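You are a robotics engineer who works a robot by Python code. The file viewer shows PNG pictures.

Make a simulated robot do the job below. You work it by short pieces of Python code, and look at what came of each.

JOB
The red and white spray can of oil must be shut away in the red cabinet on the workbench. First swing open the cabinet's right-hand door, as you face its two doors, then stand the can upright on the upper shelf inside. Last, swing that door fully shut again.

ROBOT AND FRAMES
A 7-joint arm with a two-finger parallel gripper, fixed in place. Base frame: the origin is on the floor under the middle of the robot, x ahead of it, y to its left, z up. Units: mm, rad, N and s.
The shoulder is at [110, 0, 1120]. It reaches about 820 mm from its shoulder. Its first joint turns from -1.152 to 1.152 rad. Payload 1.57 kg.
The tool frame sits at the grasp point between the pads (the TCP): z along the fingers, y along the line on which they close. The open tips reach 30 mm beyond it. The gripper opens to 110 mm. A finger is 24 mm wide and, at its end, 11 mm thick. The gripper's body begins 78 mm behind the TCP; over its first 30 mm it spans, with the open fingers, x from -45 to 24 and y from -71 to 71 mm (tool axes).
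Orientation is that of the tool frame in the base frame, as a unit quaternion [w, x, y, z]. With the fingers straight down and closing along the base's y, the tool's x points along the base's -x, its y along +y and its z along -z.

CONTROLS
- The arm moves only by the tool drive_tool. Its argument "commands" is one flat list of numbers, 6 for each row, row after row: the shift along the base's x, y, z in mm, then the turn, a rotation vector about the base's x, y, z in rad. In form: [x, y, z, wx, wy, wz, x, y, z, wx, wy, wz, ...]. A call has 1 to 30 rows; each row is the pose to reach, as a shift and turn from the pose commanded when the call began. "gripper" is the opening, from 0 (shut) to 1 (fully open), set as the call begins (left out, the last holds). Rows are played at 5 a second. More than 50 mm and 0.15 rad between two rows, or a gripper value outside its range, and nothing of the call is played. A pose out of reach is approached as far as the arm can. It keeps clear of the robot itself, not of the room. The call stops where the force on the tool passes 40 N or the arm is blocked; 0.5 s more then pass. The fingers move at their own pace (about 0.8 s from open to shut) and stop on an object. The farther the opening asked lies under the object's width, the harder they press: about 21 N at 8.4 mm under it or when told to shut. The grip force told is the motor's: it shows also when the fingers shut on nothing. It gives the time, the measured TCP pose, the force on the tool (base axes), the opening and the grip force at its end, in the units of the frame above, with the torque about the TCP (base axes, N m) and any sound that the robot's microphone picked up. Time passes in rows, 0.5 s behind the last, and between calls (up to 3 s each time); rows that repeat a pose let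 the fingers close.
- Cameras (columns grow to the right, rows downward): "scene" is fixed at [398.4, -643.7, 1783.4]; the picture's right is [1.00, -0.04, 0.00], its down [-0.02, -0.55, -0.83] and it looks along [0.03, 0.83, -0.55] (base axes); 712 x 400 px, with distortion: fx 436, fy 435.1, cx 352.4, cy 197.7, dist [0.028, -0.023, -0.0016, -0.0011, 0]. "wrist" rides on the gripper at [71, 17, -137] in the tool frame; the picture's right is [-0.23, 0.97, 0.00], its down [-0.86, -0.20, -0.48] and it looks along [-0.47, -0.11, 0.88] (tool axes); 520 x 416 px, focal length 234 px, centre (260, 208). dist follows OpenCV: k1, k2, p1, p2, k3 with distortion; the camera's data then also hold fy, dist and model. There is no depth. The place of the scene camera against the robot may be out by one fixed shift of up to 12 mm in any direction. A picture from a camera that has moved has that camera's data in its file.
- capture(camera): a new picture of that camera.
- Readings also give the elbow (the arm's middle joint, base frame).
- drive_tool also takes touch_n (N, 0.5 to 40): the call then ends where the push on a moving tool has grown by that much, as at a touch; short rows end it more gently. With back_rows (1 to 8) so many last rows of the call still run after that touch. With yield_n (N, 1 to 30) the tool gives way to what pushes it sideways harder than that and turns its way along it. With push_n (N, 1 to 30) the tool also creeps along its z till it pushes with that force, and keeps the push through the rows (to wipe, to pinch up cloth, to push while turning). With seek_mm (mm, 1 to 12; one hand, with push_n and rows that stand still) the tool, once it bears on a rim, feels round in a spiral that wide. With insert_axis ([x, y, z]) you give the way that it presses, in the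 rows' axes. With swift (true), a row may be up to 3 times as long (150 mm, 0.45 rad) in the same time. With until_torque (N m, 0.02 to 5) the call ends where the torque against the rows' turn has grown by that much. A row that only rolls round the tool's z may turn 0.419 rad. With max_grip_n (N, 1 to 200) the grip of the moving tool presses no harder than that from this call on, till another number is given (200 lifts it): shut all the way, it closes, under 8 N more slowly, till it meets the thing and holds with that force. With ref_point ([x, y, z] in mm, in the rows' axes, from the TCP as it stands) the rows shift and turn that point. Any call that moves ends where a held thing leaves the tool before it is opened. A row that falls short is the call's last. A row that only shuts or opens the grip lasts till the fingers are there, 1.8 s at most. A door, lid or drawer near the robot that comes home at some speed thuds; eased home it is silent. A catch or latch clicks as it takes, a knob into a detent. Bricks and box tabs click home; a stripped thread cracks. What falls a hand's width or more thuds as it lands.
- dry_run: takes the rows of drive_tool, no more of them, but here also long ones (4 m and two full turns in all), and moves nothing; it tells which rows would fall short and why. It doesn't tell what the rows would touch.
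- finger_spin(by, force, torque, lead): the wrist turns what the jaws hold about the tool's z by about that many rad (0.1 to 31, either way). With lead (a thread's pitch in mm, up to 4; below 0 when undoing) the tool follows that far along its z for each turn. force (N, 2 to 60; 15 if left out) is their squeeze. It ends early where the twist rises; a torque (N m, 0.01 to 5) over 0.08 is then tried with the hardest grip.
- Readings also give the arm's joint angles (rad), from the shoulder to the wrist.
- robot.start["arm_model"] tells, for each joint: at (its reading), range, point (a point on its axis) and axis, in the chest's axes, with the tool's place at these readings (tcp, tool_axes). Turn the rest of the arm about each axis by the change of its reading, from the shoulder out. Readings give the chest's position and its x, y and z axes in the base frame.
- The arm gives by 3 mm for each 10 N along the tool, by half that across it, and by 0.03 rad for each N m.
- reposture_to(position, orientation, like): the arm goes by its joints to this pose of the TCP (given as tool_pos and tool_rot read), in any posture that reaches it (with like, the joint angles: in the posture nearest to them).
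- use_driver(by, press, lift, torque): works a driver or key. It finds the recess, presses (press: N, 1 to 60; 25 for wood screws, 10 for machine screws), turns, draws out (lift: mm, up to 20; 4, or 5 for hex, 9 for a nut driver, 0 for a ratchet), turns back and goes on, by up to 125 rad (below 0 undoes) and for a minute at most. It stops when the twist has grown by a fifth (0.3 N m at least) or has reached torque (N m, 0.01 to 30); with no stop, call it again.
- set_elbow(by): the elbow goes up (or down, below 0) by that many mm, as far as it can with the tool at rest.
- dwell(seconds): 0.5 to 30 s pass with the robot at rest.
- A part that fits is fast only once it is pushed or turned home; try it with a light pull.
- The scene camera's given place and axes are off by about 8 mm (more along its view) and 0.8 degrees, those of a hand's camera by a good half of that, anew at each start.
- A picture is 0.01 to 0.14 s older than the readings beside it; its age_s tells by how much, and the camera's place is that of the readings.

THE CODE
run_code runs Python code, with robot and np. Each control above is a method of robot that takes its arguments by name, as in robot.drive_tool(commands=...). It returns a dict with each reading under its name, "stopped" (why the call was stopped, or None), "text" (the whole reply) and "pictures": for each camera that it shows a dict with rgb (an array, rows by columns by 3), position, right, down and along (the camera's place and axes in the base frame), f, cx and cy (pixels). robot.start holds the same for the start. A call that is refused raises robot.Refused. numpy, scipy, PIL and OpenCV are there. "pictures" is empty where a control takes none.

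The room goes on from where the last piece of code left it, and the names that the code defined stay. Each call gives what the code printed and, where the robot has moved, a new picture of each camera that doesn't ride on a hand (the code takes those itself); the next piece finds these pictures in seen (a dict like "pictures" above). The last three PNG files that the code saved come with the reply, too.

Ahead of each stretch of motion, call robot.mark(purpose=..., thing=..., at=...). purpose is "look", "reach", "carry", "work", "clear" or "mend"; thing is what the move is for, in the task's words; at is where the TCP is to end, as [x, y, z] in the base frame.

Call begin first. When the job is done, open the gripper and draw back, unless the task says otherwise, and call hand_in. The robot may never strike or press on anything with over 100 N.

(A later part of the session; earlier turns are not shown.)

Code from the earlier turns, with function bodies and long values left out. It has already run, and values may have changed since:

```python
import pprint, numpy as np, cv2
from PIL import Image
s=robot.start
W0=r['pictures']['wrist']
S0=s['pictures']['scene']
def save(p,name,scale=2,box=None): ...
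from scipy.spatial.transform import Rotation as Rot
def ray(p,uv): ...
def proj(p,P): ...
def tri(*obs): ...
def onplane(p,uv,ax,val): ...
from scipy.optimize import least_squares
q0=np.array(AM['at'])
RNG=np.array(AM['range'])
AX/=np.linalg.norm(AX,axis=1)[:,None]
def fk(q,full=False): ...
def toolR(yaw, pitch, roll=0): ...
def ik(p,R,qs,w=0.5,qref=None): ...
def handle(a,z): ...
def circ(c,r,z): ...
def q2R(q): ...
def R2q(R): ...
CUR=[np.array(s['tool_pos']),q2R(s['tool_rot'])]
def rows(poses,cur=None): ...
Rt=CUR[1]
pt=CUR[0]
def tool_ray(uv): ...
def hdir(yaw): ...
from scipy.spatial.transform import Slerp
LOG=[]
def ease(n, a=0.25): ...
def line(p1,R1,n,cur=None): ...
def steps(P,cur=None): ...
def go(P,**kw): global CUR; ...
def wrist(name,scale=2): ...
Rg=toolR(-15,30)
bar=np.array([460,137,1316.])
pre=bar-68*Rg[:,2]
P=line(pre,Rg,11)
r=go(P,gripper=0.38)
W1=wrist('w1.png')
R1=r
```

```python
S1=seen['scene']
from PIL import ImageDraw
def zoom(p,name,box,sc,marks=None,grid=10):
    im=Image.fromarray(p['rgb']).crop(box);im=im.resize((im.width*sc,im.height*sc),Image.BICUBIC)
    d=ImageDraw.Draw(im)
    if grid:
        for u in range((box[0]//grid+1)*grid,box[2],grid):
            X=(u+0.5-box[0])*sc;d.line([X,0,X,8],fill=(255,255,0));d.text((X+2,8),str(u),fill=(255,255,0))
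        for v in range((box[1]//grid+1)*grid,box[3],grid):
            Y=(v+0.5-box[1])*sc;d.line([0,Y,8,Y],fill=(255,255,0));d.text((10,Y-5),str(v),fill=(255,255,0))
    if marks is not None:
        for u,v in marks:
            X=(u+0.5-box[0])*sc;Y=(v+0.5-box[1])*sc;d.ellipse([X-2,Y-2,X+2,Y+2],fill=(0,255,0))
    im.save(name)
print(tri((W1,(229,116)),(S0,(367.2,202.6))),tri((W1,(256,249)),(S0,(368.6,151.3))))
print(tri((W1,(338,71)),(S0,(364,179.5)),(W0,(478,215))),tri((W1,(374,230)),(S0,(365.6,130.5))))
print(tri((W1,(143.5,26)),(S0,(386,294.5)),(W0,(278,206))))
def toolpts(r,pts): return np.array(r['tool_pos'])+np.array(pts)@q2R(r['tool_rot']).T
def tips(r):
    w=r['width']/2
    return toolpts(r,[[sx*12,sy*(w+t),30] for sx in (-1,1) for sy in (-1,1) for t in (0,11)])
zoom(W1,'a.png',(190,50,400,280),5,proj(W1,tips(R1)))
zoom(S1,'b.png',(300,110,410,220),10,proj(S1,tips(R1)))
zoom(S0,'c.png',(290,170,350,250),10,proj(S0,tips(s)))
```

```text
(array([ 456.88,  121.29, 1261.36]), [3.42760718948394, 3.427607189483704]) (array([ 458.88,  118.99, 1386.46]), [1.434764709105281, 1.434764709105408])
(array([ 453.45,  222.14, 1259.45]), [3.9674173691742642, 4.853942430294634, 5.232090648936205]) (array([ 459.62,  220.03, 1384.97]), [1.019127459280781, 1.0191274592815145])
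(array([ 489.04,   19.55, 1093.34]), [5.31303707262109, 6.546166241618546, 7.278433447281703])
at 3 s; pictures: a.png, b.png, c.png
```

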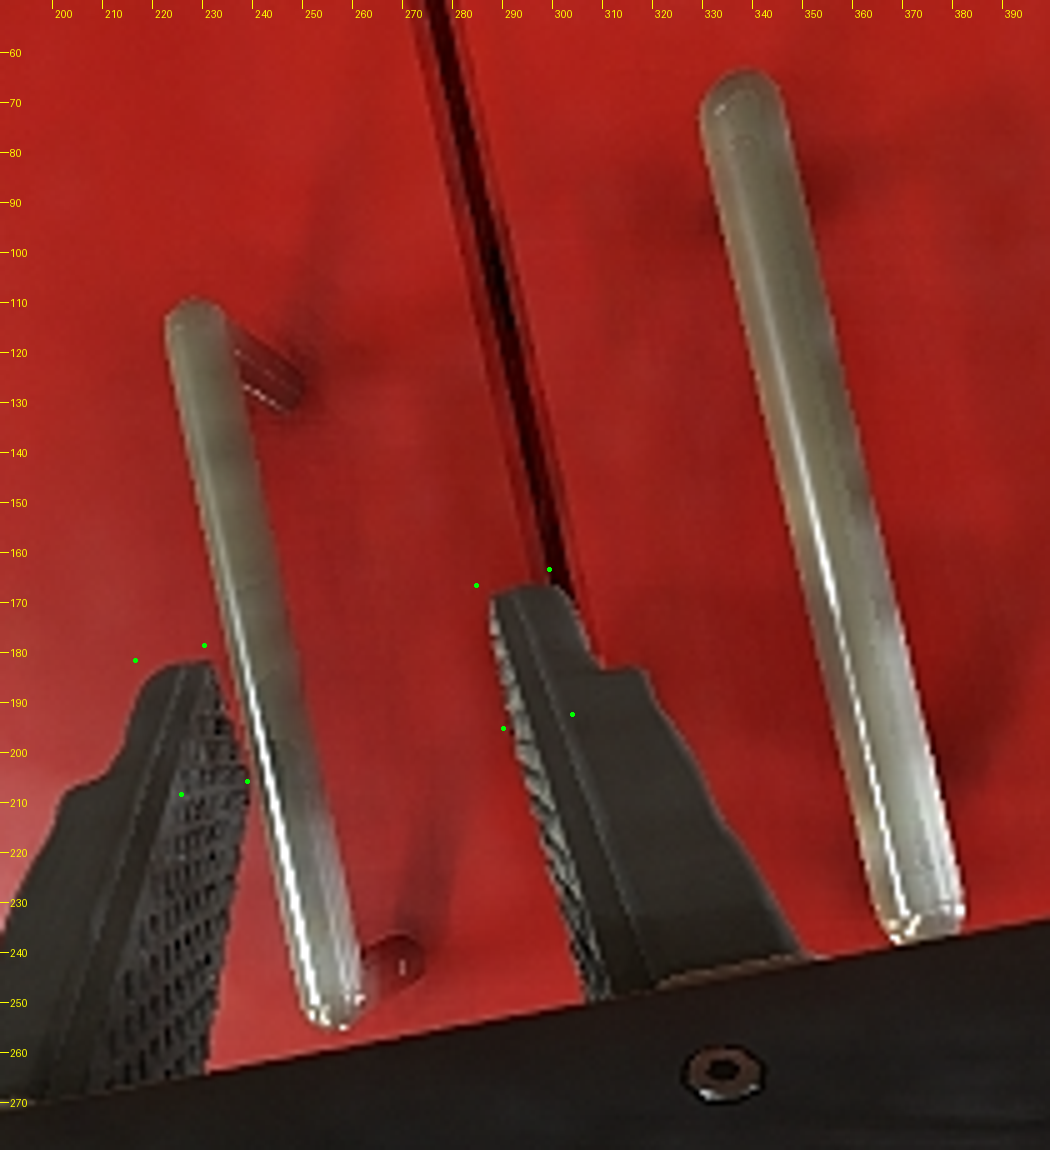

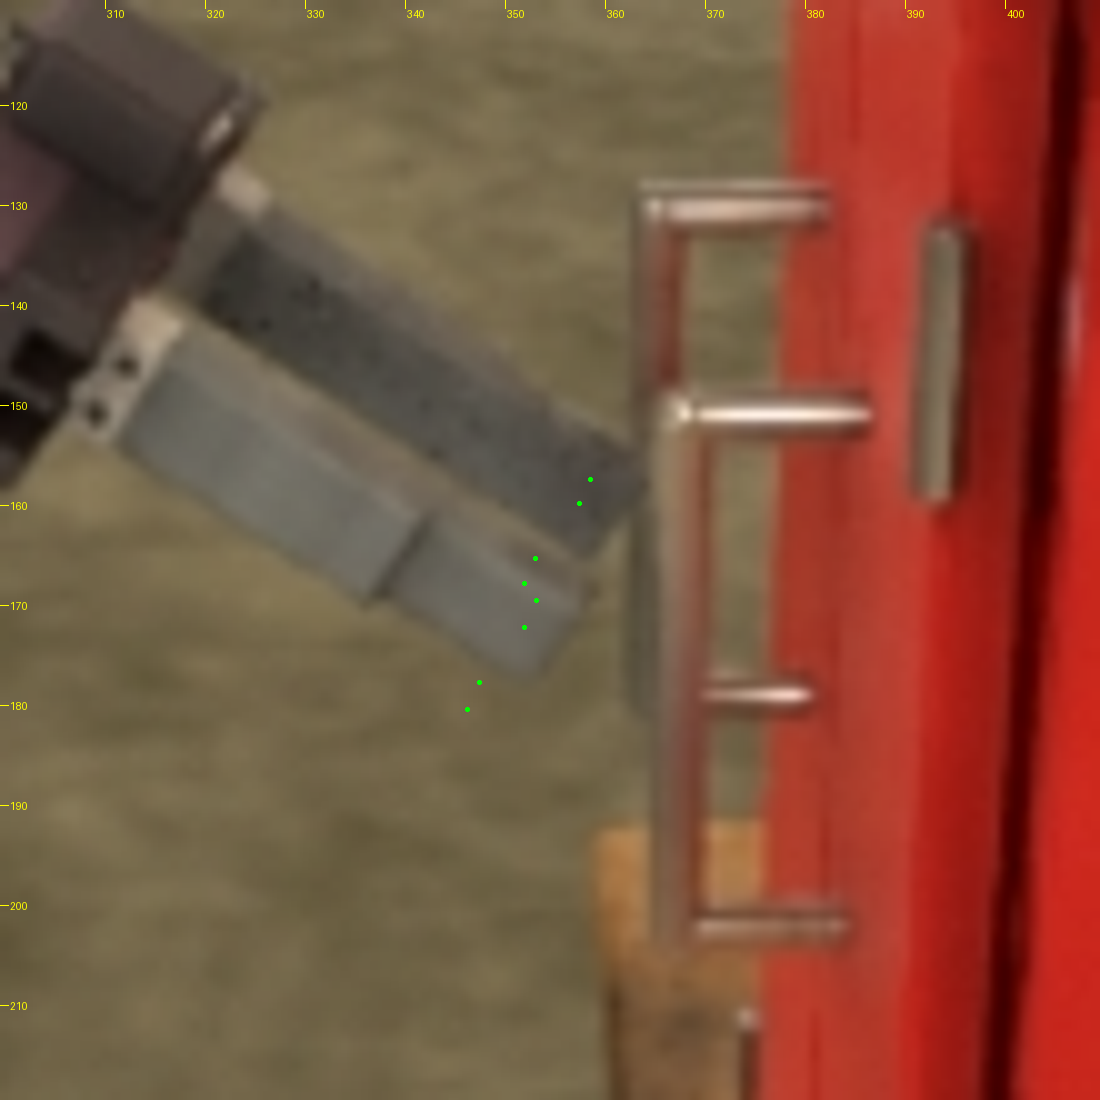

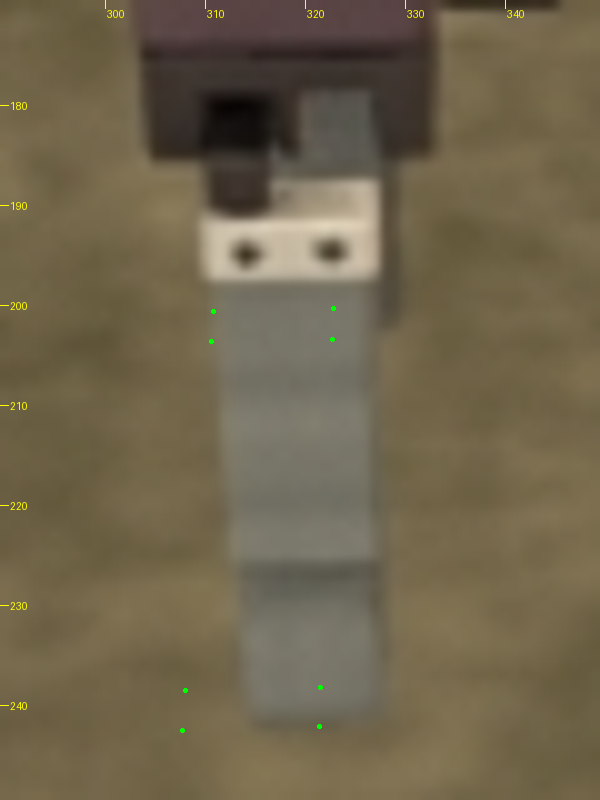

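```python
zoom(W0,'a.png',(255,140,490,240),6)
zoom(S0,'b.png',(360,200,410,355),8)
zoom(W1,'c.png',(110,0,200,110),8)
```

```text
at 3 s; pictures: a.png, b.png, c.png
```

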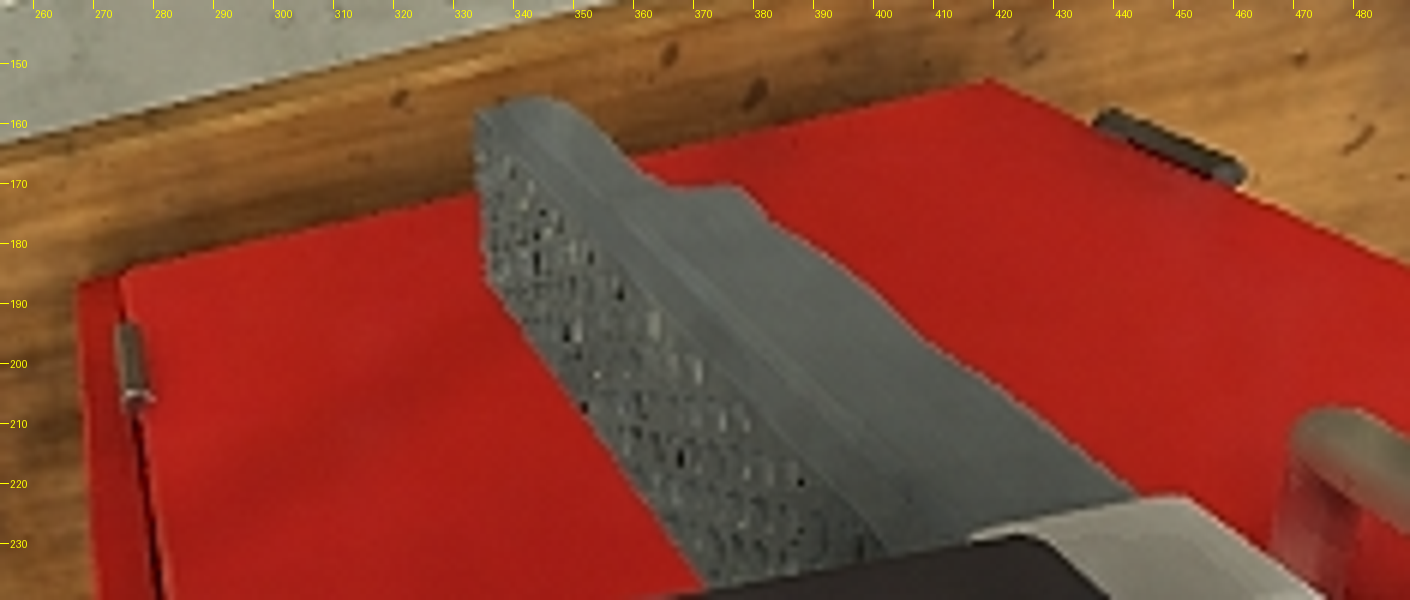

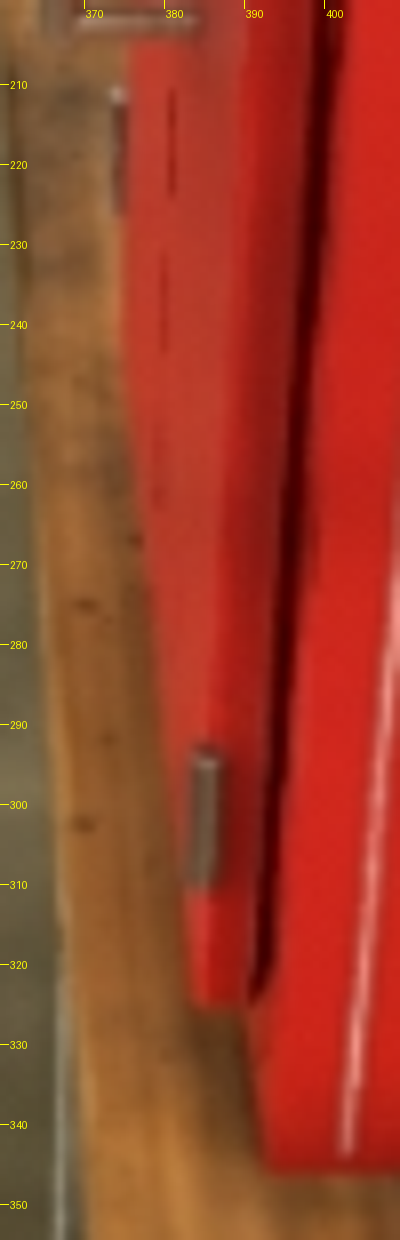

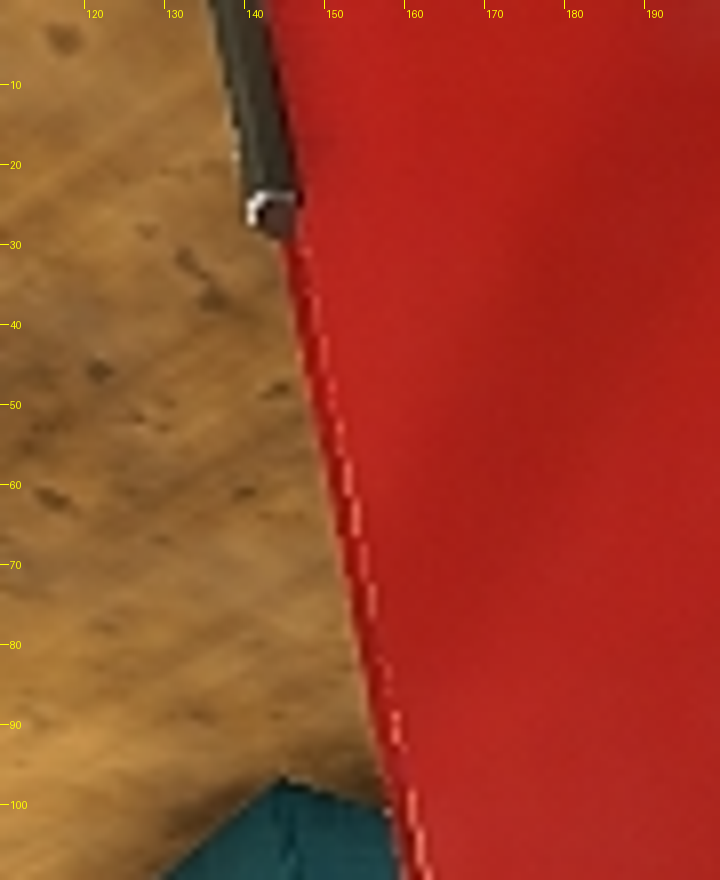

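```python
def corr(p,dp,dr,local):
    B=np.array([p['right'],p['down'],p['along']]).T
    u,_,vt=np.linalg.svd(B);B=u@vt
    q=dict(p)
    q['position']=np.array(p['position'])+(B@dp if local else dp)
    B=B@Rot.from_rotvec(dr).as_matrix()
    q['right'],q['down'],q['along']=B.T
    return q
PAR=dict(sx=0,sy=0,sz=0,sa=0,sb=0,sc=0,wx=0,wy=0,wz=0,wa=0,wb=0,wc=0,
 X=486,Y=175,yaw=0,hy=50,so=38,z0=1260,z1=1385,gy=162,gx=-4,gz0=1035,gz1=1085,gz2=1420,gz3=1470,dy=160,dz0=987,dz1=1526,bx=20,by=178,zt=936,ztop=1554,bd=270,tw=11,tz=29,ry=52,rx=24,rz=-78,s1=25,s2=45,sz_=-88)
PRI=dict(sx=(0,8),sy=(0,10),sz=(0,9),sa=(0,.012),sb=(0,.012),sc=(0,.012),wx=(0,3.5),wy=(0,3.5),wz=(0,4),wa=(0,.007),wb=(0,.007),wc=(0,.007),tw=(11,0.8),tz=(29.5,0.7),rx=(24,0.7),rz=(-78,0.7))
def cab(v,p): return np.array([v['X'],v['Y'],0])+Rot.from_euler('z',v['yaw']).apply(p)
def cS(v,p=None): return corr(p or S0,np.array([v['sx'],v['sy'],v['sz']]),[v['sa'],v['sb'],v['sc']],False)
def cW(v,p): return corr(p,np.array([v['wx'],v['wy'],v['wz']]),[v['wa'],v['wb'],v['wc']],True)
EXTRA=[]
def obs(v):
    S=cS(v);A=cW(v,W0);B=cW(v,W1);O=[]
    def add(n,P,*os,sg=0.7):
        for c,uv in os: O.append((n,(proj(c,P)[0]-uv),sg))
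    c=lambda *p:cab(v,p)
    tw,tz=v['tw'],v['tz']
    add('t0a',toolpts(s,[tw,-65,tz]),(S,(314,241.7)));add('t0b',toolpts(s,[-tw,-65,tz]),(S,(327.5,241.3)));add('t0c',toolpts(s,[-tw,55,tz]),(S,(329.3,202)))
    w=20.9
    add('t1a',toolpts(R1,[tw,-w-10,tz]),(S,(352.3,177.8)));add('t1b',toolpts(R1,[-tw,-w-10,tz]),(S,(357.8,170)))
    add('t1c',toolpts(R1,[tw,w,tz]),(S,(358.3,165.8)),(B,(287.5,168)),sg=1);add('t1d',toolpts(R1,[-tw,w,tz]),(S,(364,157.8)))
    add('t1e',toolpts(R1,[tw,-w,tz]),(B,(231.5,181.5)),sg=1);add('t1f',toolpts(R1,[-tw,-w,tz]),(B,(239.5,207)),sg=1)
    add('t0d',toolpts(s,[tw,55,tz]),(A,(333.3,158)),sg=1);add('t0e',toolpts(s,[-tw,55,tz]),(A,(335.5,186.5)),sg=1);add('t0f',toolpts(s,[tw,-55,tz]),(A,(190.5,190.5)),sg=1.5)
    add('r',toolpts(s,[v['rx'],-v['ry'],v['rz']]),(A,(100.5,288)),sg=2);add('r',toolpts(s,[v['rx'],v['ry'],v['rz']]),(A,(428,228)),sg=2)
    for yy,uv in ((-v['s2'],(107,303.7)),(-v['s1'],(167.6,293.5)),(v['s1'],(334.3,264)),(v['s2'],(411.6,250.6))): add('scr',toolpts(s,[v['rx'],yy,v['sz_']]),(A,uv),sg=1)
    add('Rb',c(-v['so'],-v['hy'],v['z0']),(B,(228.8,115.5)),(S,(367,202)));add('Rt',c(-v['so'],-v['hy'],v['z1']),(B,(256,249)),(S,(368,150.7)))
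    add('Lb',c(-v['so'],v['hy'],v['z0']),(B,(338,72)),(S,(364,178.8)),(A,(477,215)));add('Lt',c(-v['so'],v['hy'],v['z1']),(B,(373.3,229.5)),(S,(365,130)))
    add('pRb',c(0,-v['hy'],v['z0']),(B,(246,127)),(S,(384,202)),sg=1);add('pRt',c(0,-v['hy'],v['z1']),(B,(270,241.5)),(S,(386.5,150.8)),sg=1)
    add('pLb',c(0,v['hy'],v['z0']),(S,(380.7,178.8)),sg=1);add('pLt',c(0,v['hy'],v['z1']),(S,(382.3,130)),sg=1)
    add('gR1',c(v['gx'],-v['gy'],v['gz1']),(B,(143.5,26.3)),(A,(277.2,206)),(S,(385.4,294)));add('gR0',c(v['gx'],-v['gy'],v['gz0']),(A,(275.5,194)),(S,(384.6,309.5)))
    add('gR2',c(v['gx'],-v['gy'],v['gz2']),(S,(393,158.7)));add('gR3',c(v['gx'],-v['gy'],v['gz3']),(S,(394,132.5)))
    add('gL1',c(v['gx'],v['gy'],v['gz1']),(A,(459,167.5)),(S,(374.5,211.2)));add('gL0',c(v['gx'],v['gy'],v['gz0']),(A,(439,159.7)),(S,(374.5,225.5)))
    add('dR',c(0,-v['dy'],v['dz0']),(A,(275,184.7)),(S,(384.5,325.3)),sg=1);add('dL',c(0,v['dy'],v['dz0']),(A,(419.5,152.3)),sg=1)
    add('dT',c(0,-v['dy'],v['dz1']),(S,(396.5,101)),sg=1.5);add('dTL',c(0,v['dy'],v['dz1']),(S,(380.5,49)),sg=1.5)
    add('bR',c(v['bx'],-v['by'],v['zt']),(A,(267.3,186.7)),(S,(392.7,346)));add('bB',c(v['bd'],-v['by'],v['zt']),(S,(499.3,344)),sg=1)
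    add('tFR',c(v['bx'],-v['by'],v['ztop']),(S,(412,87.5)),sg=1.5);add('tBR',c(v['bd'],-v['by'],v['ztop']),(S,(570,85.5)),sg=2.5)
    add('tFL',c(v['bx'],v['by'],v['ztop']),(S,(389.5,34)),sg=1.5);add('tBL',c(v['bd'],v['by'],v['ztop']),(S,(501,32.5)),sg=2.5)
    for e in EXTRA: e(v,add,S,c)
    return O
def fit(verbose=True):
    ks=list(PAR)
    def f(x):
        v=dict(zip(ks,x));return np.r_[np.concatenate([e/sg for _,e,sg in obs(v)]),[(v[k]-m)/sd for k,(m,sd) in PRI.items()]]
    r=least_squares(f,[PAR[k] for k in ks],x_scale='jac',loss='soft_l1')
    sd=np.sqrt(np.diag(np.linalg.pinv(r.jac.T@r.jac)))
    v=dict(zip(ks,r.x))
    if verbose:
        print(', '.join(f'{k}={v[k]:.4g}±{e:.2g}' if abs(v[k])<10 else f'{k}={v[k]:.1f}±{e:.2g}' for k,e in zip(ks,sd)))
        print([(n,e.round(1).tolist()) for n,e,sg in obs(v) if np.abs(e).max()>1.0])
    return v
V=fit()
print('bar',cab(V,[-V['so'],-V['hy'],(V['z0']+V['z1'])/2]),'hinge',cab(V,[V['gx'],-V['gy'],0]))
```

```text
sx=-6.363±3.2, sy=17.4±4.1, sz=-13.8±4.9, sa=-0.0006037±0.004, sb=-0.007128±0.0038, sc=-0.0005278±0.0028, wx=-2.083±0.44, wy=-0.08437±0.78, wz=0.1362±0.96, wa=0.0001571±0.0033, wb=-0.004731±0.003, wc=0.006386±0.0024, X=480.1±1.2, Y=168.7±0.56, yaw=0.0001287±0.0044, hy=46.9±0.43, so=36.0±0.96, z0=1263.2±0.77, z1=1382.0±0.69, gy=149.5±0.87, gx=-1.272±0.92, gz0=1052.7±2.4, gz1=1101.2±2, gz2=1419.9±1.8, gz3=1467.9±1.9, dy=147.4±1.5, dz0=999.5±3.3, dz1=1521.0±2.5, bx=19.5±1.4, by=168.1±1.7, zt=954.9±4.2, ztop=1547.9±2.3, bd=257.7±2.9, tw=11.4±0.37, tz=29.2±0.67, ry=54.7±1.1, rx=23.2±0.86, rz=-78.0±0.65, s1=25.3±0.5, s2=46.0±0.85, sz_=-86.2±0.8
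[('t1c', [1.1, -0.4]), ('t1e', [2.7, -1.6]), ('t1f', [2.9, -1.2]), ('r', [-2.4, 0.4]), ('r', [-1.6, -0.5]), ('Lb', [-0.7, -1.6]), ('tBR', [1.6, -0.3])]
bar [ 444.08  121.82 1322.57] hinge [478.83  19.12   0.  ]
at 3 s; pictures: none, as the robot has not moved
```

```python
H0=cab(V,[-V['so'],-V['hy'],0]);HINGE=cab(V,[V['gx'],-V['gy'],0])
ZH=1322.;D=12.
tgt=handle(0,ZH)-D*Rg[:,2]
p0=CUR[0];lat=Rg[:,1]*((tgt-p0)@Rg[:,1])
c1=p0+lat*1.0+0.05*(tgt-p0-lat);c2=p0+lat+0.3*(tgt-p0-lat)
P=[((1-u)**3*p0+3*u*(1-u)**2*c1+3*u*u*(1-u)*c2+u**3*tgt,Rg) for u in ease(6)]
print([p.round(1) for p,_ in P])
robot.mark(purpose='reach',thing="handle of the cabinet's right-hand door",at=[float(x) for x in tgt])
r=go(P);R2=r
W2=wrist('w2.png')
zoom(W2,'a.png',(190,40,400,280),5,proj(cW(V,W2),[handle(0,z) for z in (V['z0'],1300,1322,1350,V['z1'])]))
```

```text
[array([ 402.6,  147.2, 1349.5]), array([ 403.7,  139.3, 1347.7]), array([ 408. ,  133.9, 1344.4]), array([ 415.8,  129.9, 1339.3]), array([ 427.2,  126.4, 1332.2]), array([ 434. ,  124.5, 1328. ])]
clock: 4.4
tool_pos: [435.2, 125.3, 1328.0]
tool_rot: [0.497, 0.113, 0.858, -0.063]
force: [-0.2, -1.0, 0.9]
ft_torque: [-0.02, -0.05, -0.01]
width: 41.8
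grasp_force: 0.0
joint angles: [-0.14, -0.241, 0.71, 2.056, -0.972, 0.977, 1.595]
elbow: [45.3, 8.5, 1453.9]
joints allow a turn about the tool's z of: [2.793, -4.712]
chest position: [110.8, 0.2, 1120.0]
chest axes: [[1.0, 0.0, 0.0], [0.0, 1.0, 0.0], [0.0, 0.0, 1.0]]
at 4 s; pictures: scene, w2.png, a.png
```

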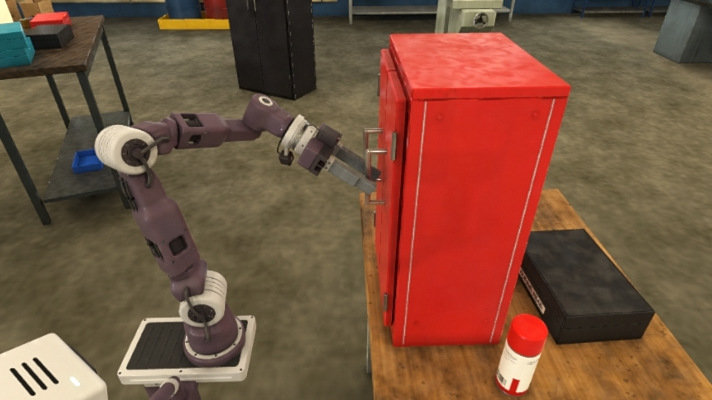

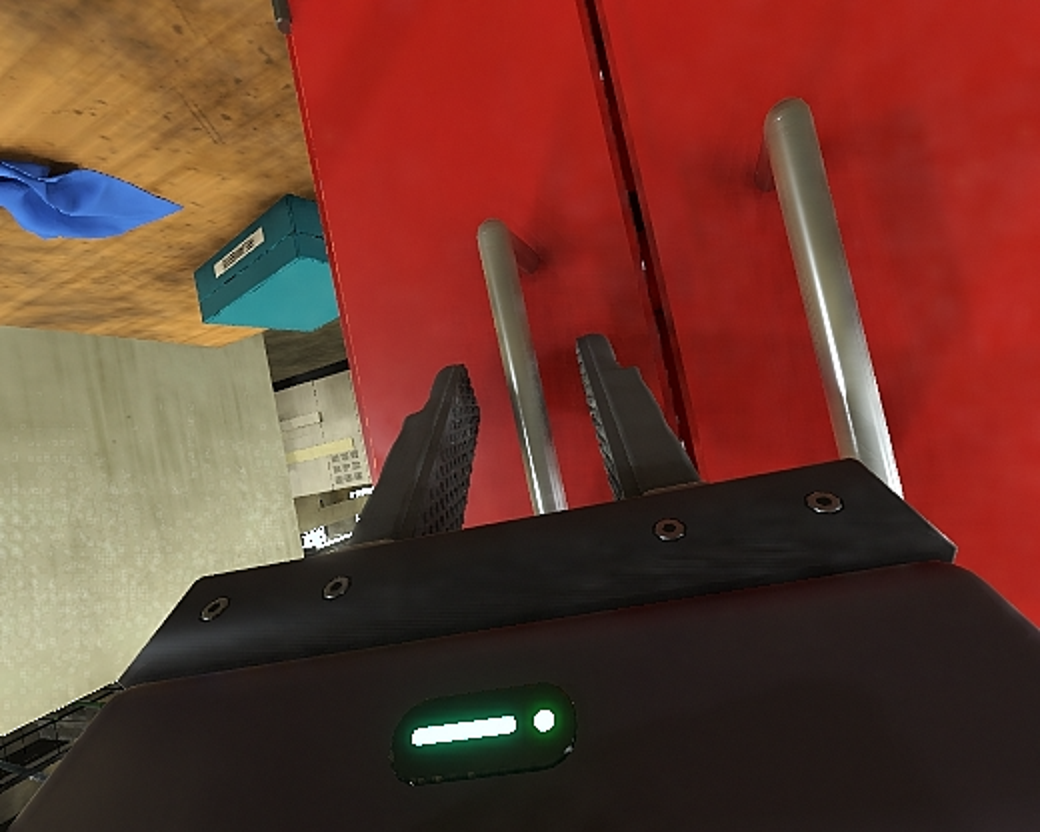

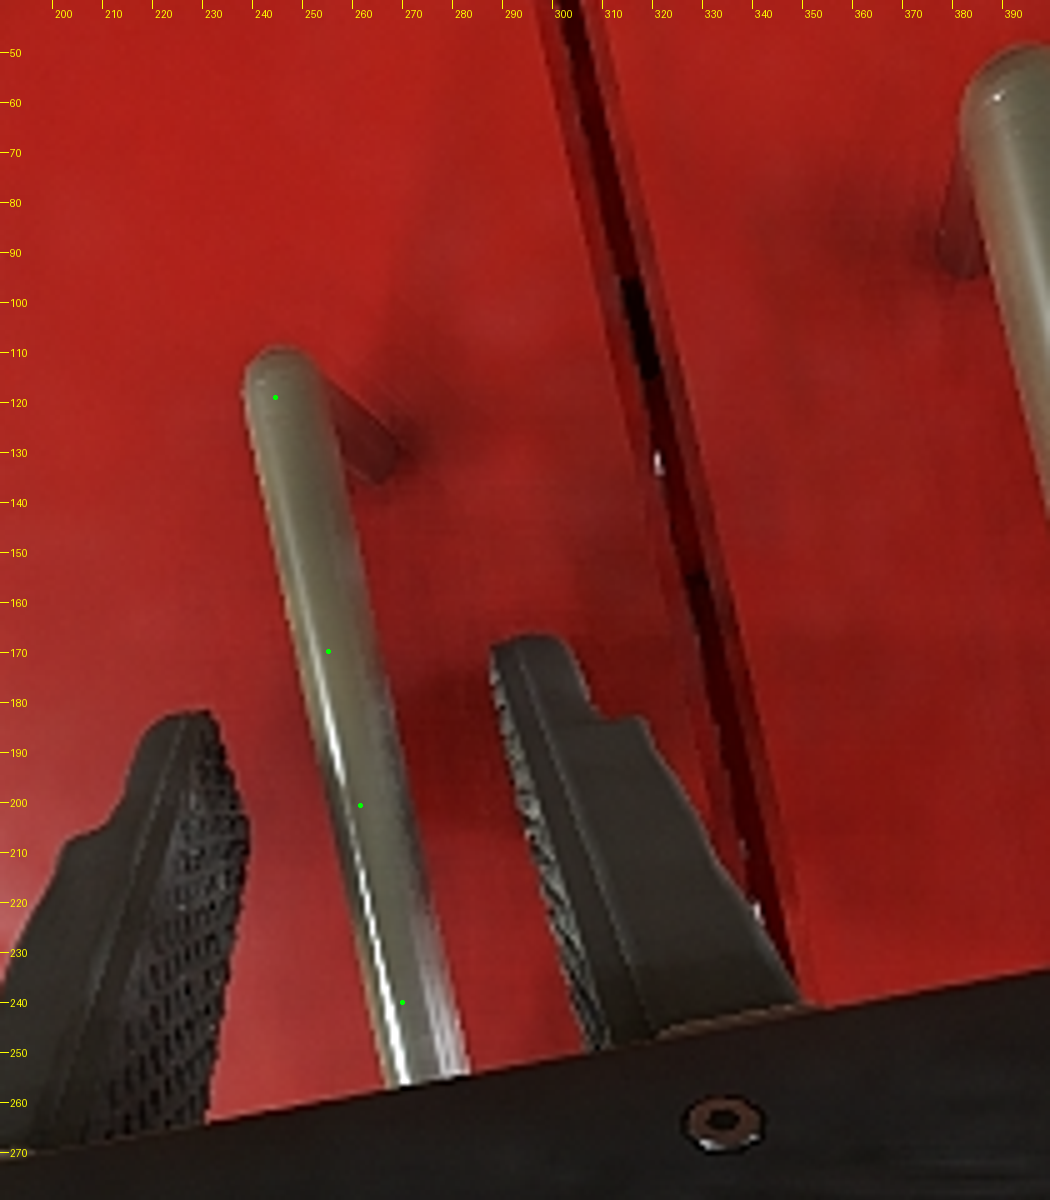

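```python
def e2(v,add,S,c):
    C=cW(v,W2)
    add('2Rb',c(-v['so'],-v['hy'],v['z0']),(C,(246,117)));add('2pRb',c(0,-v['hy'],v['z0']),(C,(265,131)),sg=1)
    add('2Lb',c(-v['so'],v['hy'],v['z0']),(C,(394,61)),sg=1);add('2g',c(v['gx'],-v['gy'],v['gz1']),(C,(141,12)),sg=1)
EXTRA.append(e2);V=fit()
print('bar',cab(V,[-V['so'],-V['hy'],(V['z0']+V['z1'])/2]),'hinge',cab(V,[V['gx'],-V['gy'],0]))
r=go([tuple(CUR)],gripper=0.0);R3=r
```

```text
sx=-5.231±3.1, sy=18.6±4.1, sz=-14.9±4.6, sa=2.176e-05±0.0039, sb=-0.008794±0.0037, sc=-0.001797±0.0028, wx=-2.345±0.39, wy=0.3123±0.79, wz=0.4249±0.91, wa=0.001863±0.0032, wb=-0.002386±0.0026, wc=0.004695±0.0022, X=479.4±1.2, Y=169.3±0.51, yaw=0.002572±0.0042, hy=46.4±0.39, so=36.0±0.94, z0=1263.3±0.75, z1=1381.9±0.72, gy=149.3±0.88, gx=-1.127±0.91, gz0=1053.3±2.4, gz1=1102.0±1.9, gz2=1419.6±1.8, gz3=1467.6±1.9, dy=147.3±1.4, dz0=1000.1±3.3, dz1=1520.6±2.5, bx=19.5±1.4, by=167.7±1.7, zt=955.2±4.1, ztop=1547.5±2.2, bd=257.5±2.8, tw=11.4±0.37, tz=28.9±0.79, ry=54.5±1.1, rx=23.1±0.89, rz=-78.1±0.66, s1=25.1±0.49, s2=45.7±0.84, sz_=-86.3±0.81
[('t1c', [1.1, -0.4]), ('t1e', [2.5, -1.6]), ('t1f', [2.6, -1.2]), ('r', [-2.6, 0.1]), ('r', [-1.6, -0.6]), ('Lb', [-0.8, -1.8]), ('gR0', [0.1, 1.1]), ('gL1', [0.2, 1.1]), ('tBR', [1.6, -0.3]), ('2Rb', [-0.5, 1.3]), ('2pRb', [-1.4, 0.8]), ('2g', [-1.3, -0.2])]
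bar [ 443.55  122.74 1322.57] hinge [478.65  19.94   0.  ]
clock: 5.1
tool_pos: [435.4, 125.8, 1327.9]
tool_rot: [0.497, 0.113, 0.858, -0.065]
force: [0.1, 1.8, 0.1]
mean force: [-0.06, 0.92, -0.24]
ft_torque: [-0.05, -0.04, 0.0]
width: 11.8
grasp_force: 20.8
joint angles: [-0.14, -0.239, 0.712, 2.056, -0.972, 0.977, 1.595]
elbow: [45.3, 8.5, 1453.9]
joints allow a turn about the tool's z of: [2.793, -4.712]
chest position: [110.8, 0.3, 1120.0]
chest axes: [[1.0, 0.0, 0.0], [0.0, 1.0, -0.0001], [0.0, 0.0001, 1.0]]
at 5 s; pictures: scene
```

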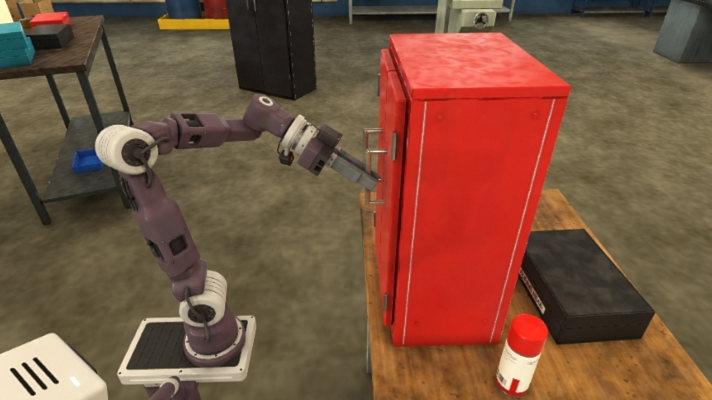

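```python
HINGE=cab(V,[V['gx'],-V['gy'],0])
DH=9.0
H0=np.r_[(CUR[0]+DH*hdir(-15))[:2],0]
print(H0,HINGE)
ZT=CUR[0][2]
def doorpose(a,yw,back=0,pitch=30): return (handle(a,ZT)-(DH+back)*hdir(yw),toolR(yw,pitch))
def yawof(a,aend=104,yend=64):
    slip=aend-15-yend
    u=np.clip((a-15)/(aend-15),0,1)
    return -15+a-slip*u**1.6
for aend,yend in ((100,62),(100,66),(104,62),(104,66),(110,62),(110,66),(115,62)):
    P=[doorpose(a,yawof(a,aend,yend)) for a in np.linspace(0,aend,22)[1:]]+[doorpose(aend,yend,b) for b in (20,40,60)]
    print(aend,yend,robot.dry_run(commands=rows(P))['text'][:150])
```

```text
[442.74 122.18   0.  ] [478.65  19.94   0.  ]
100 62 every row is in reach
100 66 every row is in reach
104 62 every row is in reach
104 66 would fall short: row 22, 23, 24 (row 22: joint 1 at its end (1 is at the shoulder); short by 9.0 mm and 0.017 rad; another posture of the arm reaches
110 62 every row is in reach
110 66 would fall short: row 21, 22, 23, 24 (row 21: joint 1 at its end (1 is at the shoulder); short by 6.0 mm and 0.035 rad; no clear posture reaches the l
115 62 would fall short: row 21, 22, 23, 24 (row 21: joint 1 at its end (1 is at the shoulder); short by 4.0 mm and 0.017 rad; another posture of the arm rea
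at 5 s; pictures: scene
```

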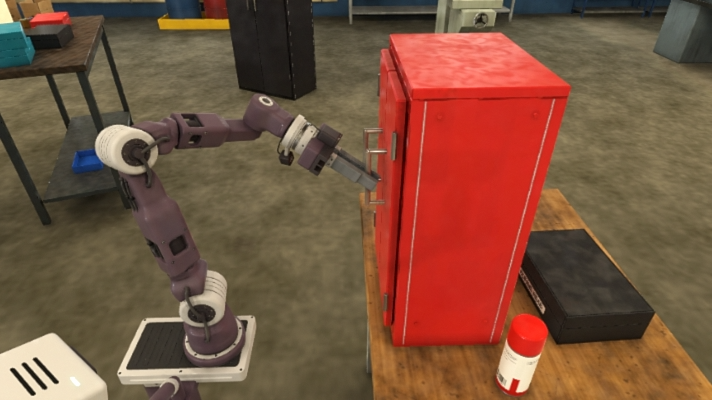

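```python
AE,YE=104,62
P=[doorpose(a,yawof(a,AE,YE)) for a in 82*ease(17,0.3)]
print(steps(P))
robot.mark(purpose='work',thing="cabinet's right-hand door (swing open)",at=[float(x) for x in doorpose(AE,YE)[0]])
r=go(P);R4=r
W4=wrist('w4.png')
```

```text
(np.float64(12.173026785433423), 0.10335736186817739)
clock: 8.8
tool_pos: [366.7, -6.3, 1327.7]
tool_rot: [0.454, -0.366, 0.784, 0.212]
force: [-0.8, 1.2, -0.7]
ft_torque: [0.01, -0.01, 0.23]
width: 11.7
grasp_force: 21.1
joint angles: [-1.119, -0.902, -0.581, 1.957, -0.126, 0.958, -0.382]
elbow: [12.6, -233.6, 1344.2]
joints allow a turn about the tool's z of: [4.538, -2.618]
chest position: [110.8, 0.2, 1120.0]
chest axes: [[1.0, 0.0, 0.0], [0.0, 1.0, 0.0], [0.0, 0.0, 1.0]]
at 9 s; pictures: scene, w4.png
```

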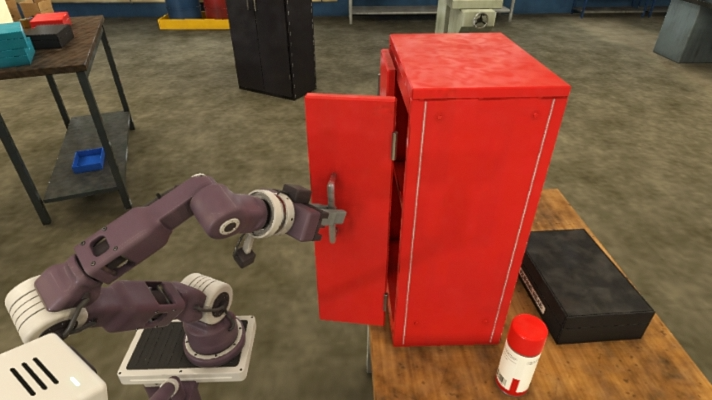

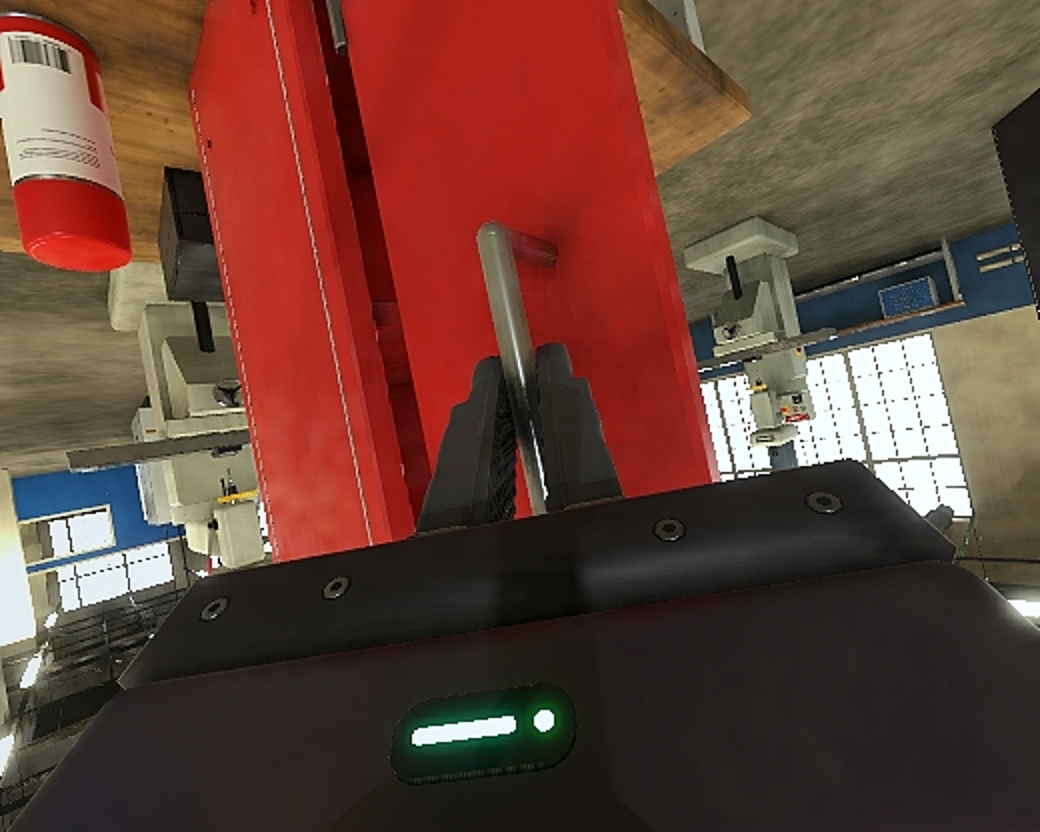

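```python
S4=seen['scene']
zoom(S4,'a.png',(0,230,260,400),5,grid=20)
zoom(S0,'b.png',(0,230,260,400),5,grid=20)
zoom(S4,'c.png',(360,80,430,350),5,grid=20)
Sc=cS(V)
print(proj(Sc,R4['elbow']))
for uv in ((53,333),(106,382),(0,353),(20,345)):
    print(uv,[onplane(Sc,uv,2,z) for z in (1000,1200,1300,1400,1500)])
```

```text
[[ 40.69 313.35]]
(53, 333) [array([-238.46,   26.76, 1000.  ]), array([ -74.07, -142.88, 1200.  ]), array([   8.13, -227.7 , 1300.  ]), array([  90.32, -312.52, 1400.  ]), array([ 172.51, -397.35, 1500.  ])]
(106, 382) [array([ -72.17,  -96.71, 1000.  ]), array([  48.94, -234.22, 1200.  ]), array([ 109.5 , -302.97, 1300.  ]), array([ 170.05, -371.73, 1400.  ]), array([ 230.61, -440.48, 1500.  ])]
(0, 353) [array([-320.49,  -22.41, 1000.  ]), array([-134.75, -179.26, 1200.  ]), array([ -41.88, -257.68, 1300.  ]), array([  50.99, -336.1 , 1400.  ]), array([ 143.86, -414.52, 1500.  ])]
(20, 345) [array([-290.99,   -3.11, 1000.  ]), array([-112.93, -164.98, 1200.  ]), array([ -23.9 , -245.91, 1300.  ]), array([  65.13, -326.85, 1400.  ]), array([ 154.16, -407.78, 1500.  ])]
at 9 s; pictures: a.png, b.png, c.png
```

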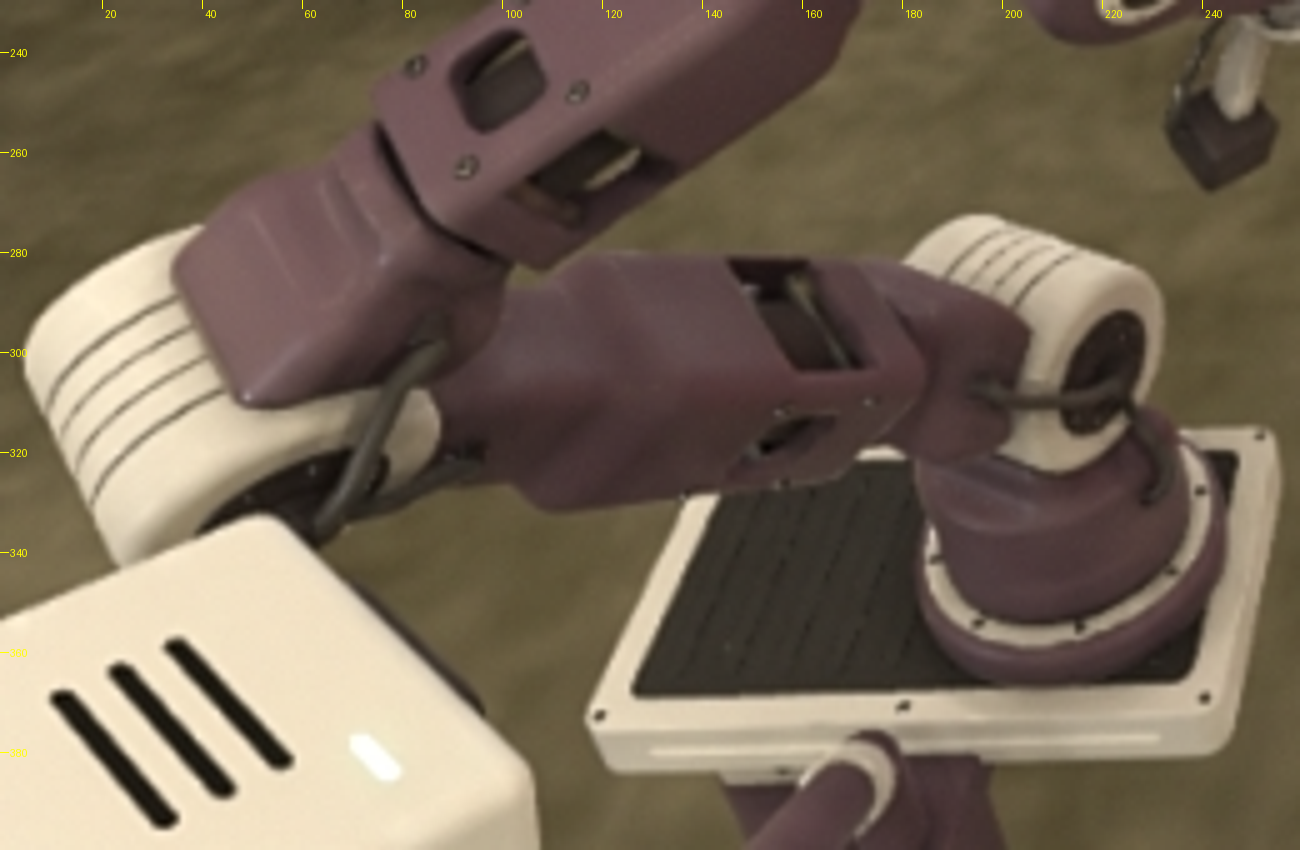

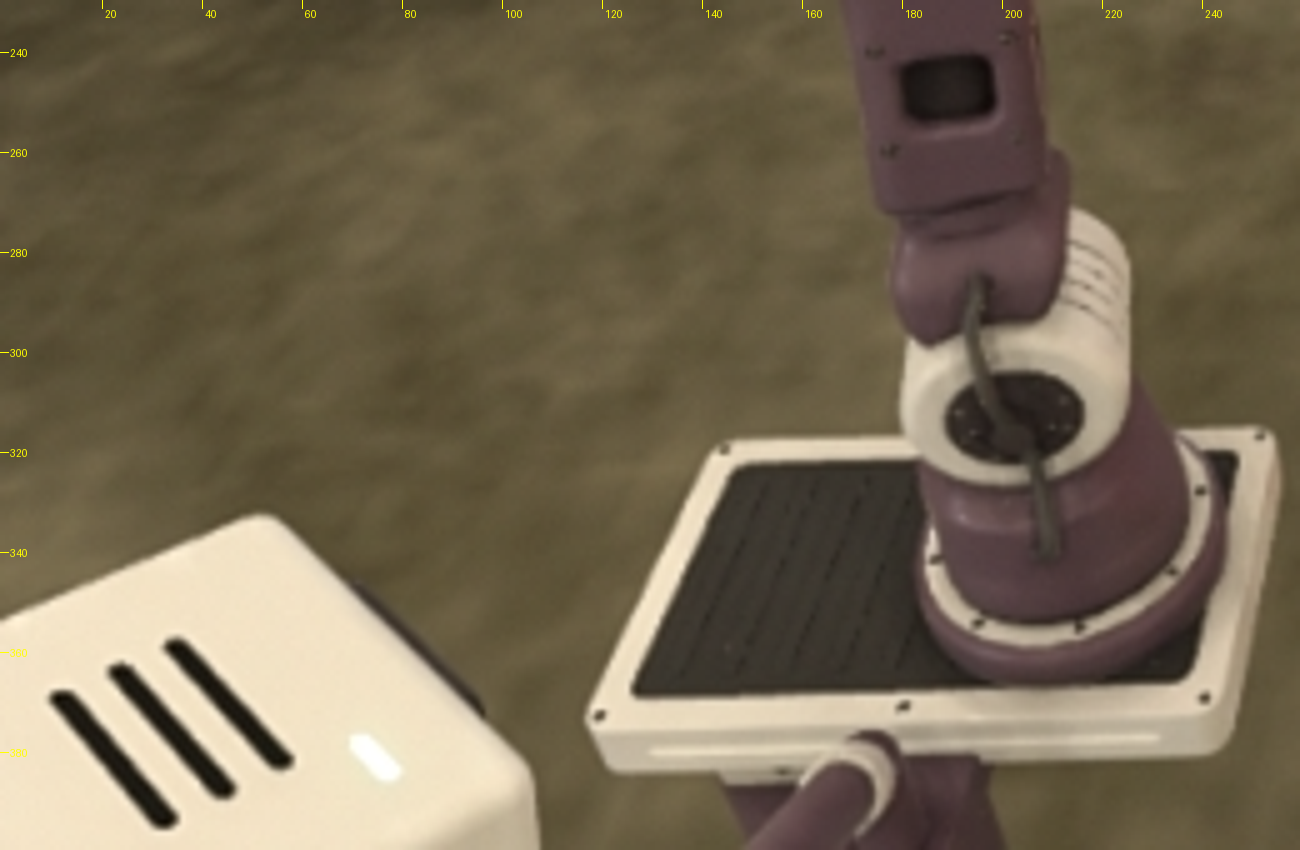

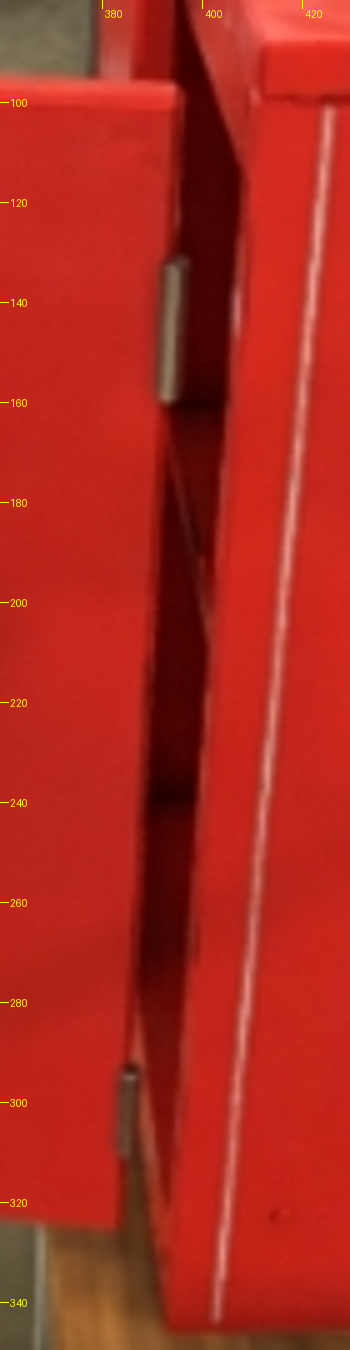

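```python
P=[doorpose(a,yawof(a,AE,YE)) for a in 82+22*ease(8,0.2)]
print(robot.dry_run(commands=rows(P))['text'])
r=go(P,touch_n=7);R5=r
W5=wrist('w5.png')
```

```text
every row is in reach
clock: 11.2
tool_pos: [383.1, -48.0, 1327.7]
tool_rot: [0.43, -0.445, 0.743, 0.257]
force: [-0.5, 0.2, -0.4]
ft_torque: [0.05, 0.03, 0.0]
width: 11.9
grasp_force: 21.5
joint angles: [-1.114, -0.627, -1.087, 1.606, 0.368, 1.319, -1.117]
elbow: [49.9, -179.0, 1400.7]
joints allow a turn about the tool's z of: [4.538, -1.745]
chest position: [110.8, 0.2, 1120.0]
chest axes: [[1.0, 0.0, 0.0], [0.0, 1.0, 0.0], [0.0, 0.0, 1.0]]
at 11 s; pictures: scene, w5.png
```

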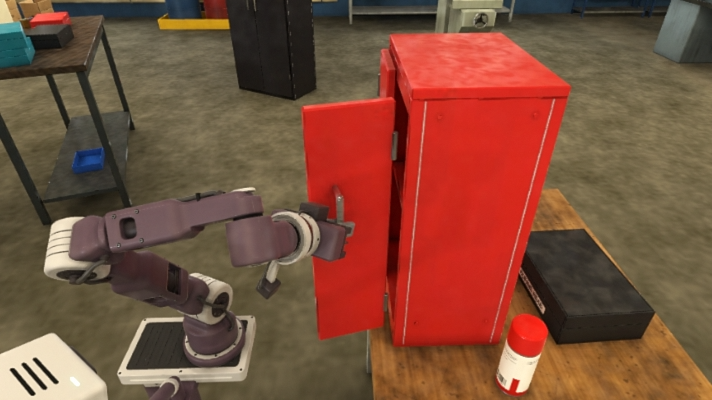

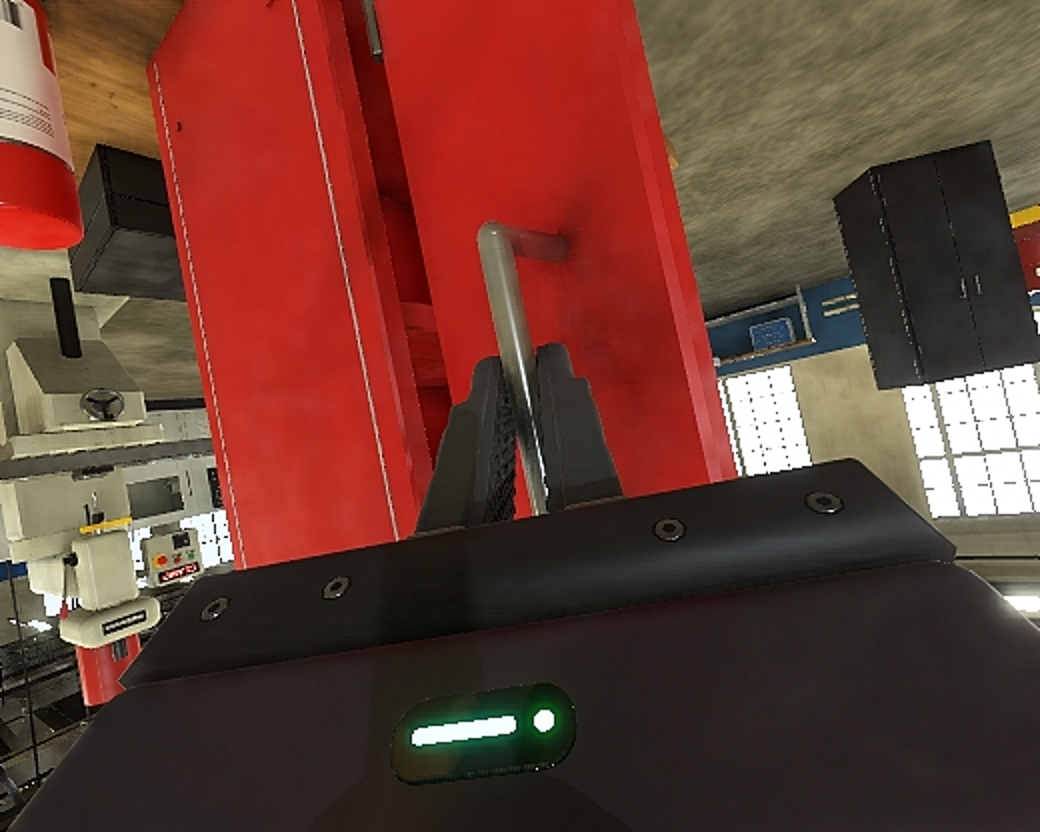

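```python
S5=seen['scene']
def jac(q):
    p,R,pts,Rs=fk(q,True)
    J=np.zeros((6,7))
    for i in range(7):
        a=Rs[i]@AX[i];J[:3,i]=np.cross(a,p-pts[i])/1000;J[3:,i]=a
    return p,R,J,pts
def dense(P,cur,k=4):
    Q=[tuple(cur)]+list(P);out=[]
    for a,b in zip(Q,Q[1:]):
        sl=Slerp([0,1],Rot.from_matrix([a[1],b[1]]))
        for u in np.arange(1,k+1)/k: out.append((a[0]+(b[0]-a[0])*u,sl(u).as_matrix()))
    return out
def sim(q,P,cur,kn=0.0,qh=q0,k=2,W=np.ones(7)):
    q=np.array(q,float);out=[]
    for p,R in dense(P,cur,k):
        for it in range(6):
            pp,RR,J,_=jac(q)
            e=np.r_[(p-pp)/1000,Rot.from_matrix(R@RR.T).as_rotvec()]
            w=W.copy()
            for rep in range(3):
                Ji=(w[:,None]*J.T)@np.linalg.inv((J*w)@J.T+1e-6*np.eye(6))
                dq=Ji@e
                if it==0: dq=dq+kn*(2/k)*(np.eye(7)-Ji@J)@((w>0)*(qh-q))
                bad=((q+dq<RNG[:,0]-1e-3)&(dq<0))|((q+dq>RNG[:,1]+1e-3)&(dq>0))
                if not bad.any():break
                w[bad]=0
            m=np.abs(dq).max()
            if m>0.2:dq*=0.2/m
            q=np.clip(q+dq,RNG[:,0],RNG[:,1])
        out.append(q.copy())
    return np.array(out)
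for kn in (0,0.02,0.05,0.1):
    q=np.array(s['joint angles']);print('kn',kn)
    for cur,P,r in LOG:
        qq=sim(q,P,cur,kn)[-1];q=np.array(r['joint angles']);print(qq-q)
zoom(W4,'a.png',(0,0,110,150),7)
zoom(W5,'b.png',(150,70,260,240),6)
zoom(S5,'c.png',(485,305,560,400),10)
```

```text
kn 0
[ 0.01 -0.    0.   -0.01  0.01 -0.   -0.01]
[-0.01 -0.   -0.   -0.    0.01  0.01 -0.01]
[-0.   -0.01 -0.   -0.    0.01  0.   -0.01]
[ 0.01  0.01  0.   -0.01  0.    0.01 -0.  ]
[-0.   -0.01  0.01 -0.   -0.01  0.    0.01]
kn 0.02
[ 0.02 -0.01  0.01 -0.01  0.01 -0.   -0.02]
[-0.02 -0.   -0.01  0.    0.    0.01 -0.  ]
[-0.01 -0.01 -0.01 -0.    0.01  0.01 -0.01]
[ 0.    0.    0.   -0.01 -0.    0.01  0.  ]
[-0.   -0.01  0.01 -0.   -0.01  0.    0.01]
kn 0.05
[ 0.03 -0.01  0.01 -0.01  0.02 -0.01 -0.02]
[-0.04  0.   -0.03  0.   -0.    0.02  0.  ]
[-0.02 -0.   -0.01 -0.    0.    0.01 -0.01]
[ 0.    0.    0.   -0.01 -0.    0.01  0.  ]
[-0.   -0.01  0.01 -0.   -0.01  0.    0.01]
kn 0.1
[ 0.03 -0.01  0.02 -0.01  0.02 -0.01 -0.02]
[-0.08  0.01 -0.05  0.   -0.01  0.03  0.01]
[-0.03 -0.   -0.02  0.    0.    0.01 -0.  ]
[ 0.05  0.04 -0.02 -0.02  0.08  0.01 -0.08]
[-0.   -0.01  0.01 -0.   -0.01  0.    0.01]
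at 11 s; pictures: a.png, b.png, c.png
```

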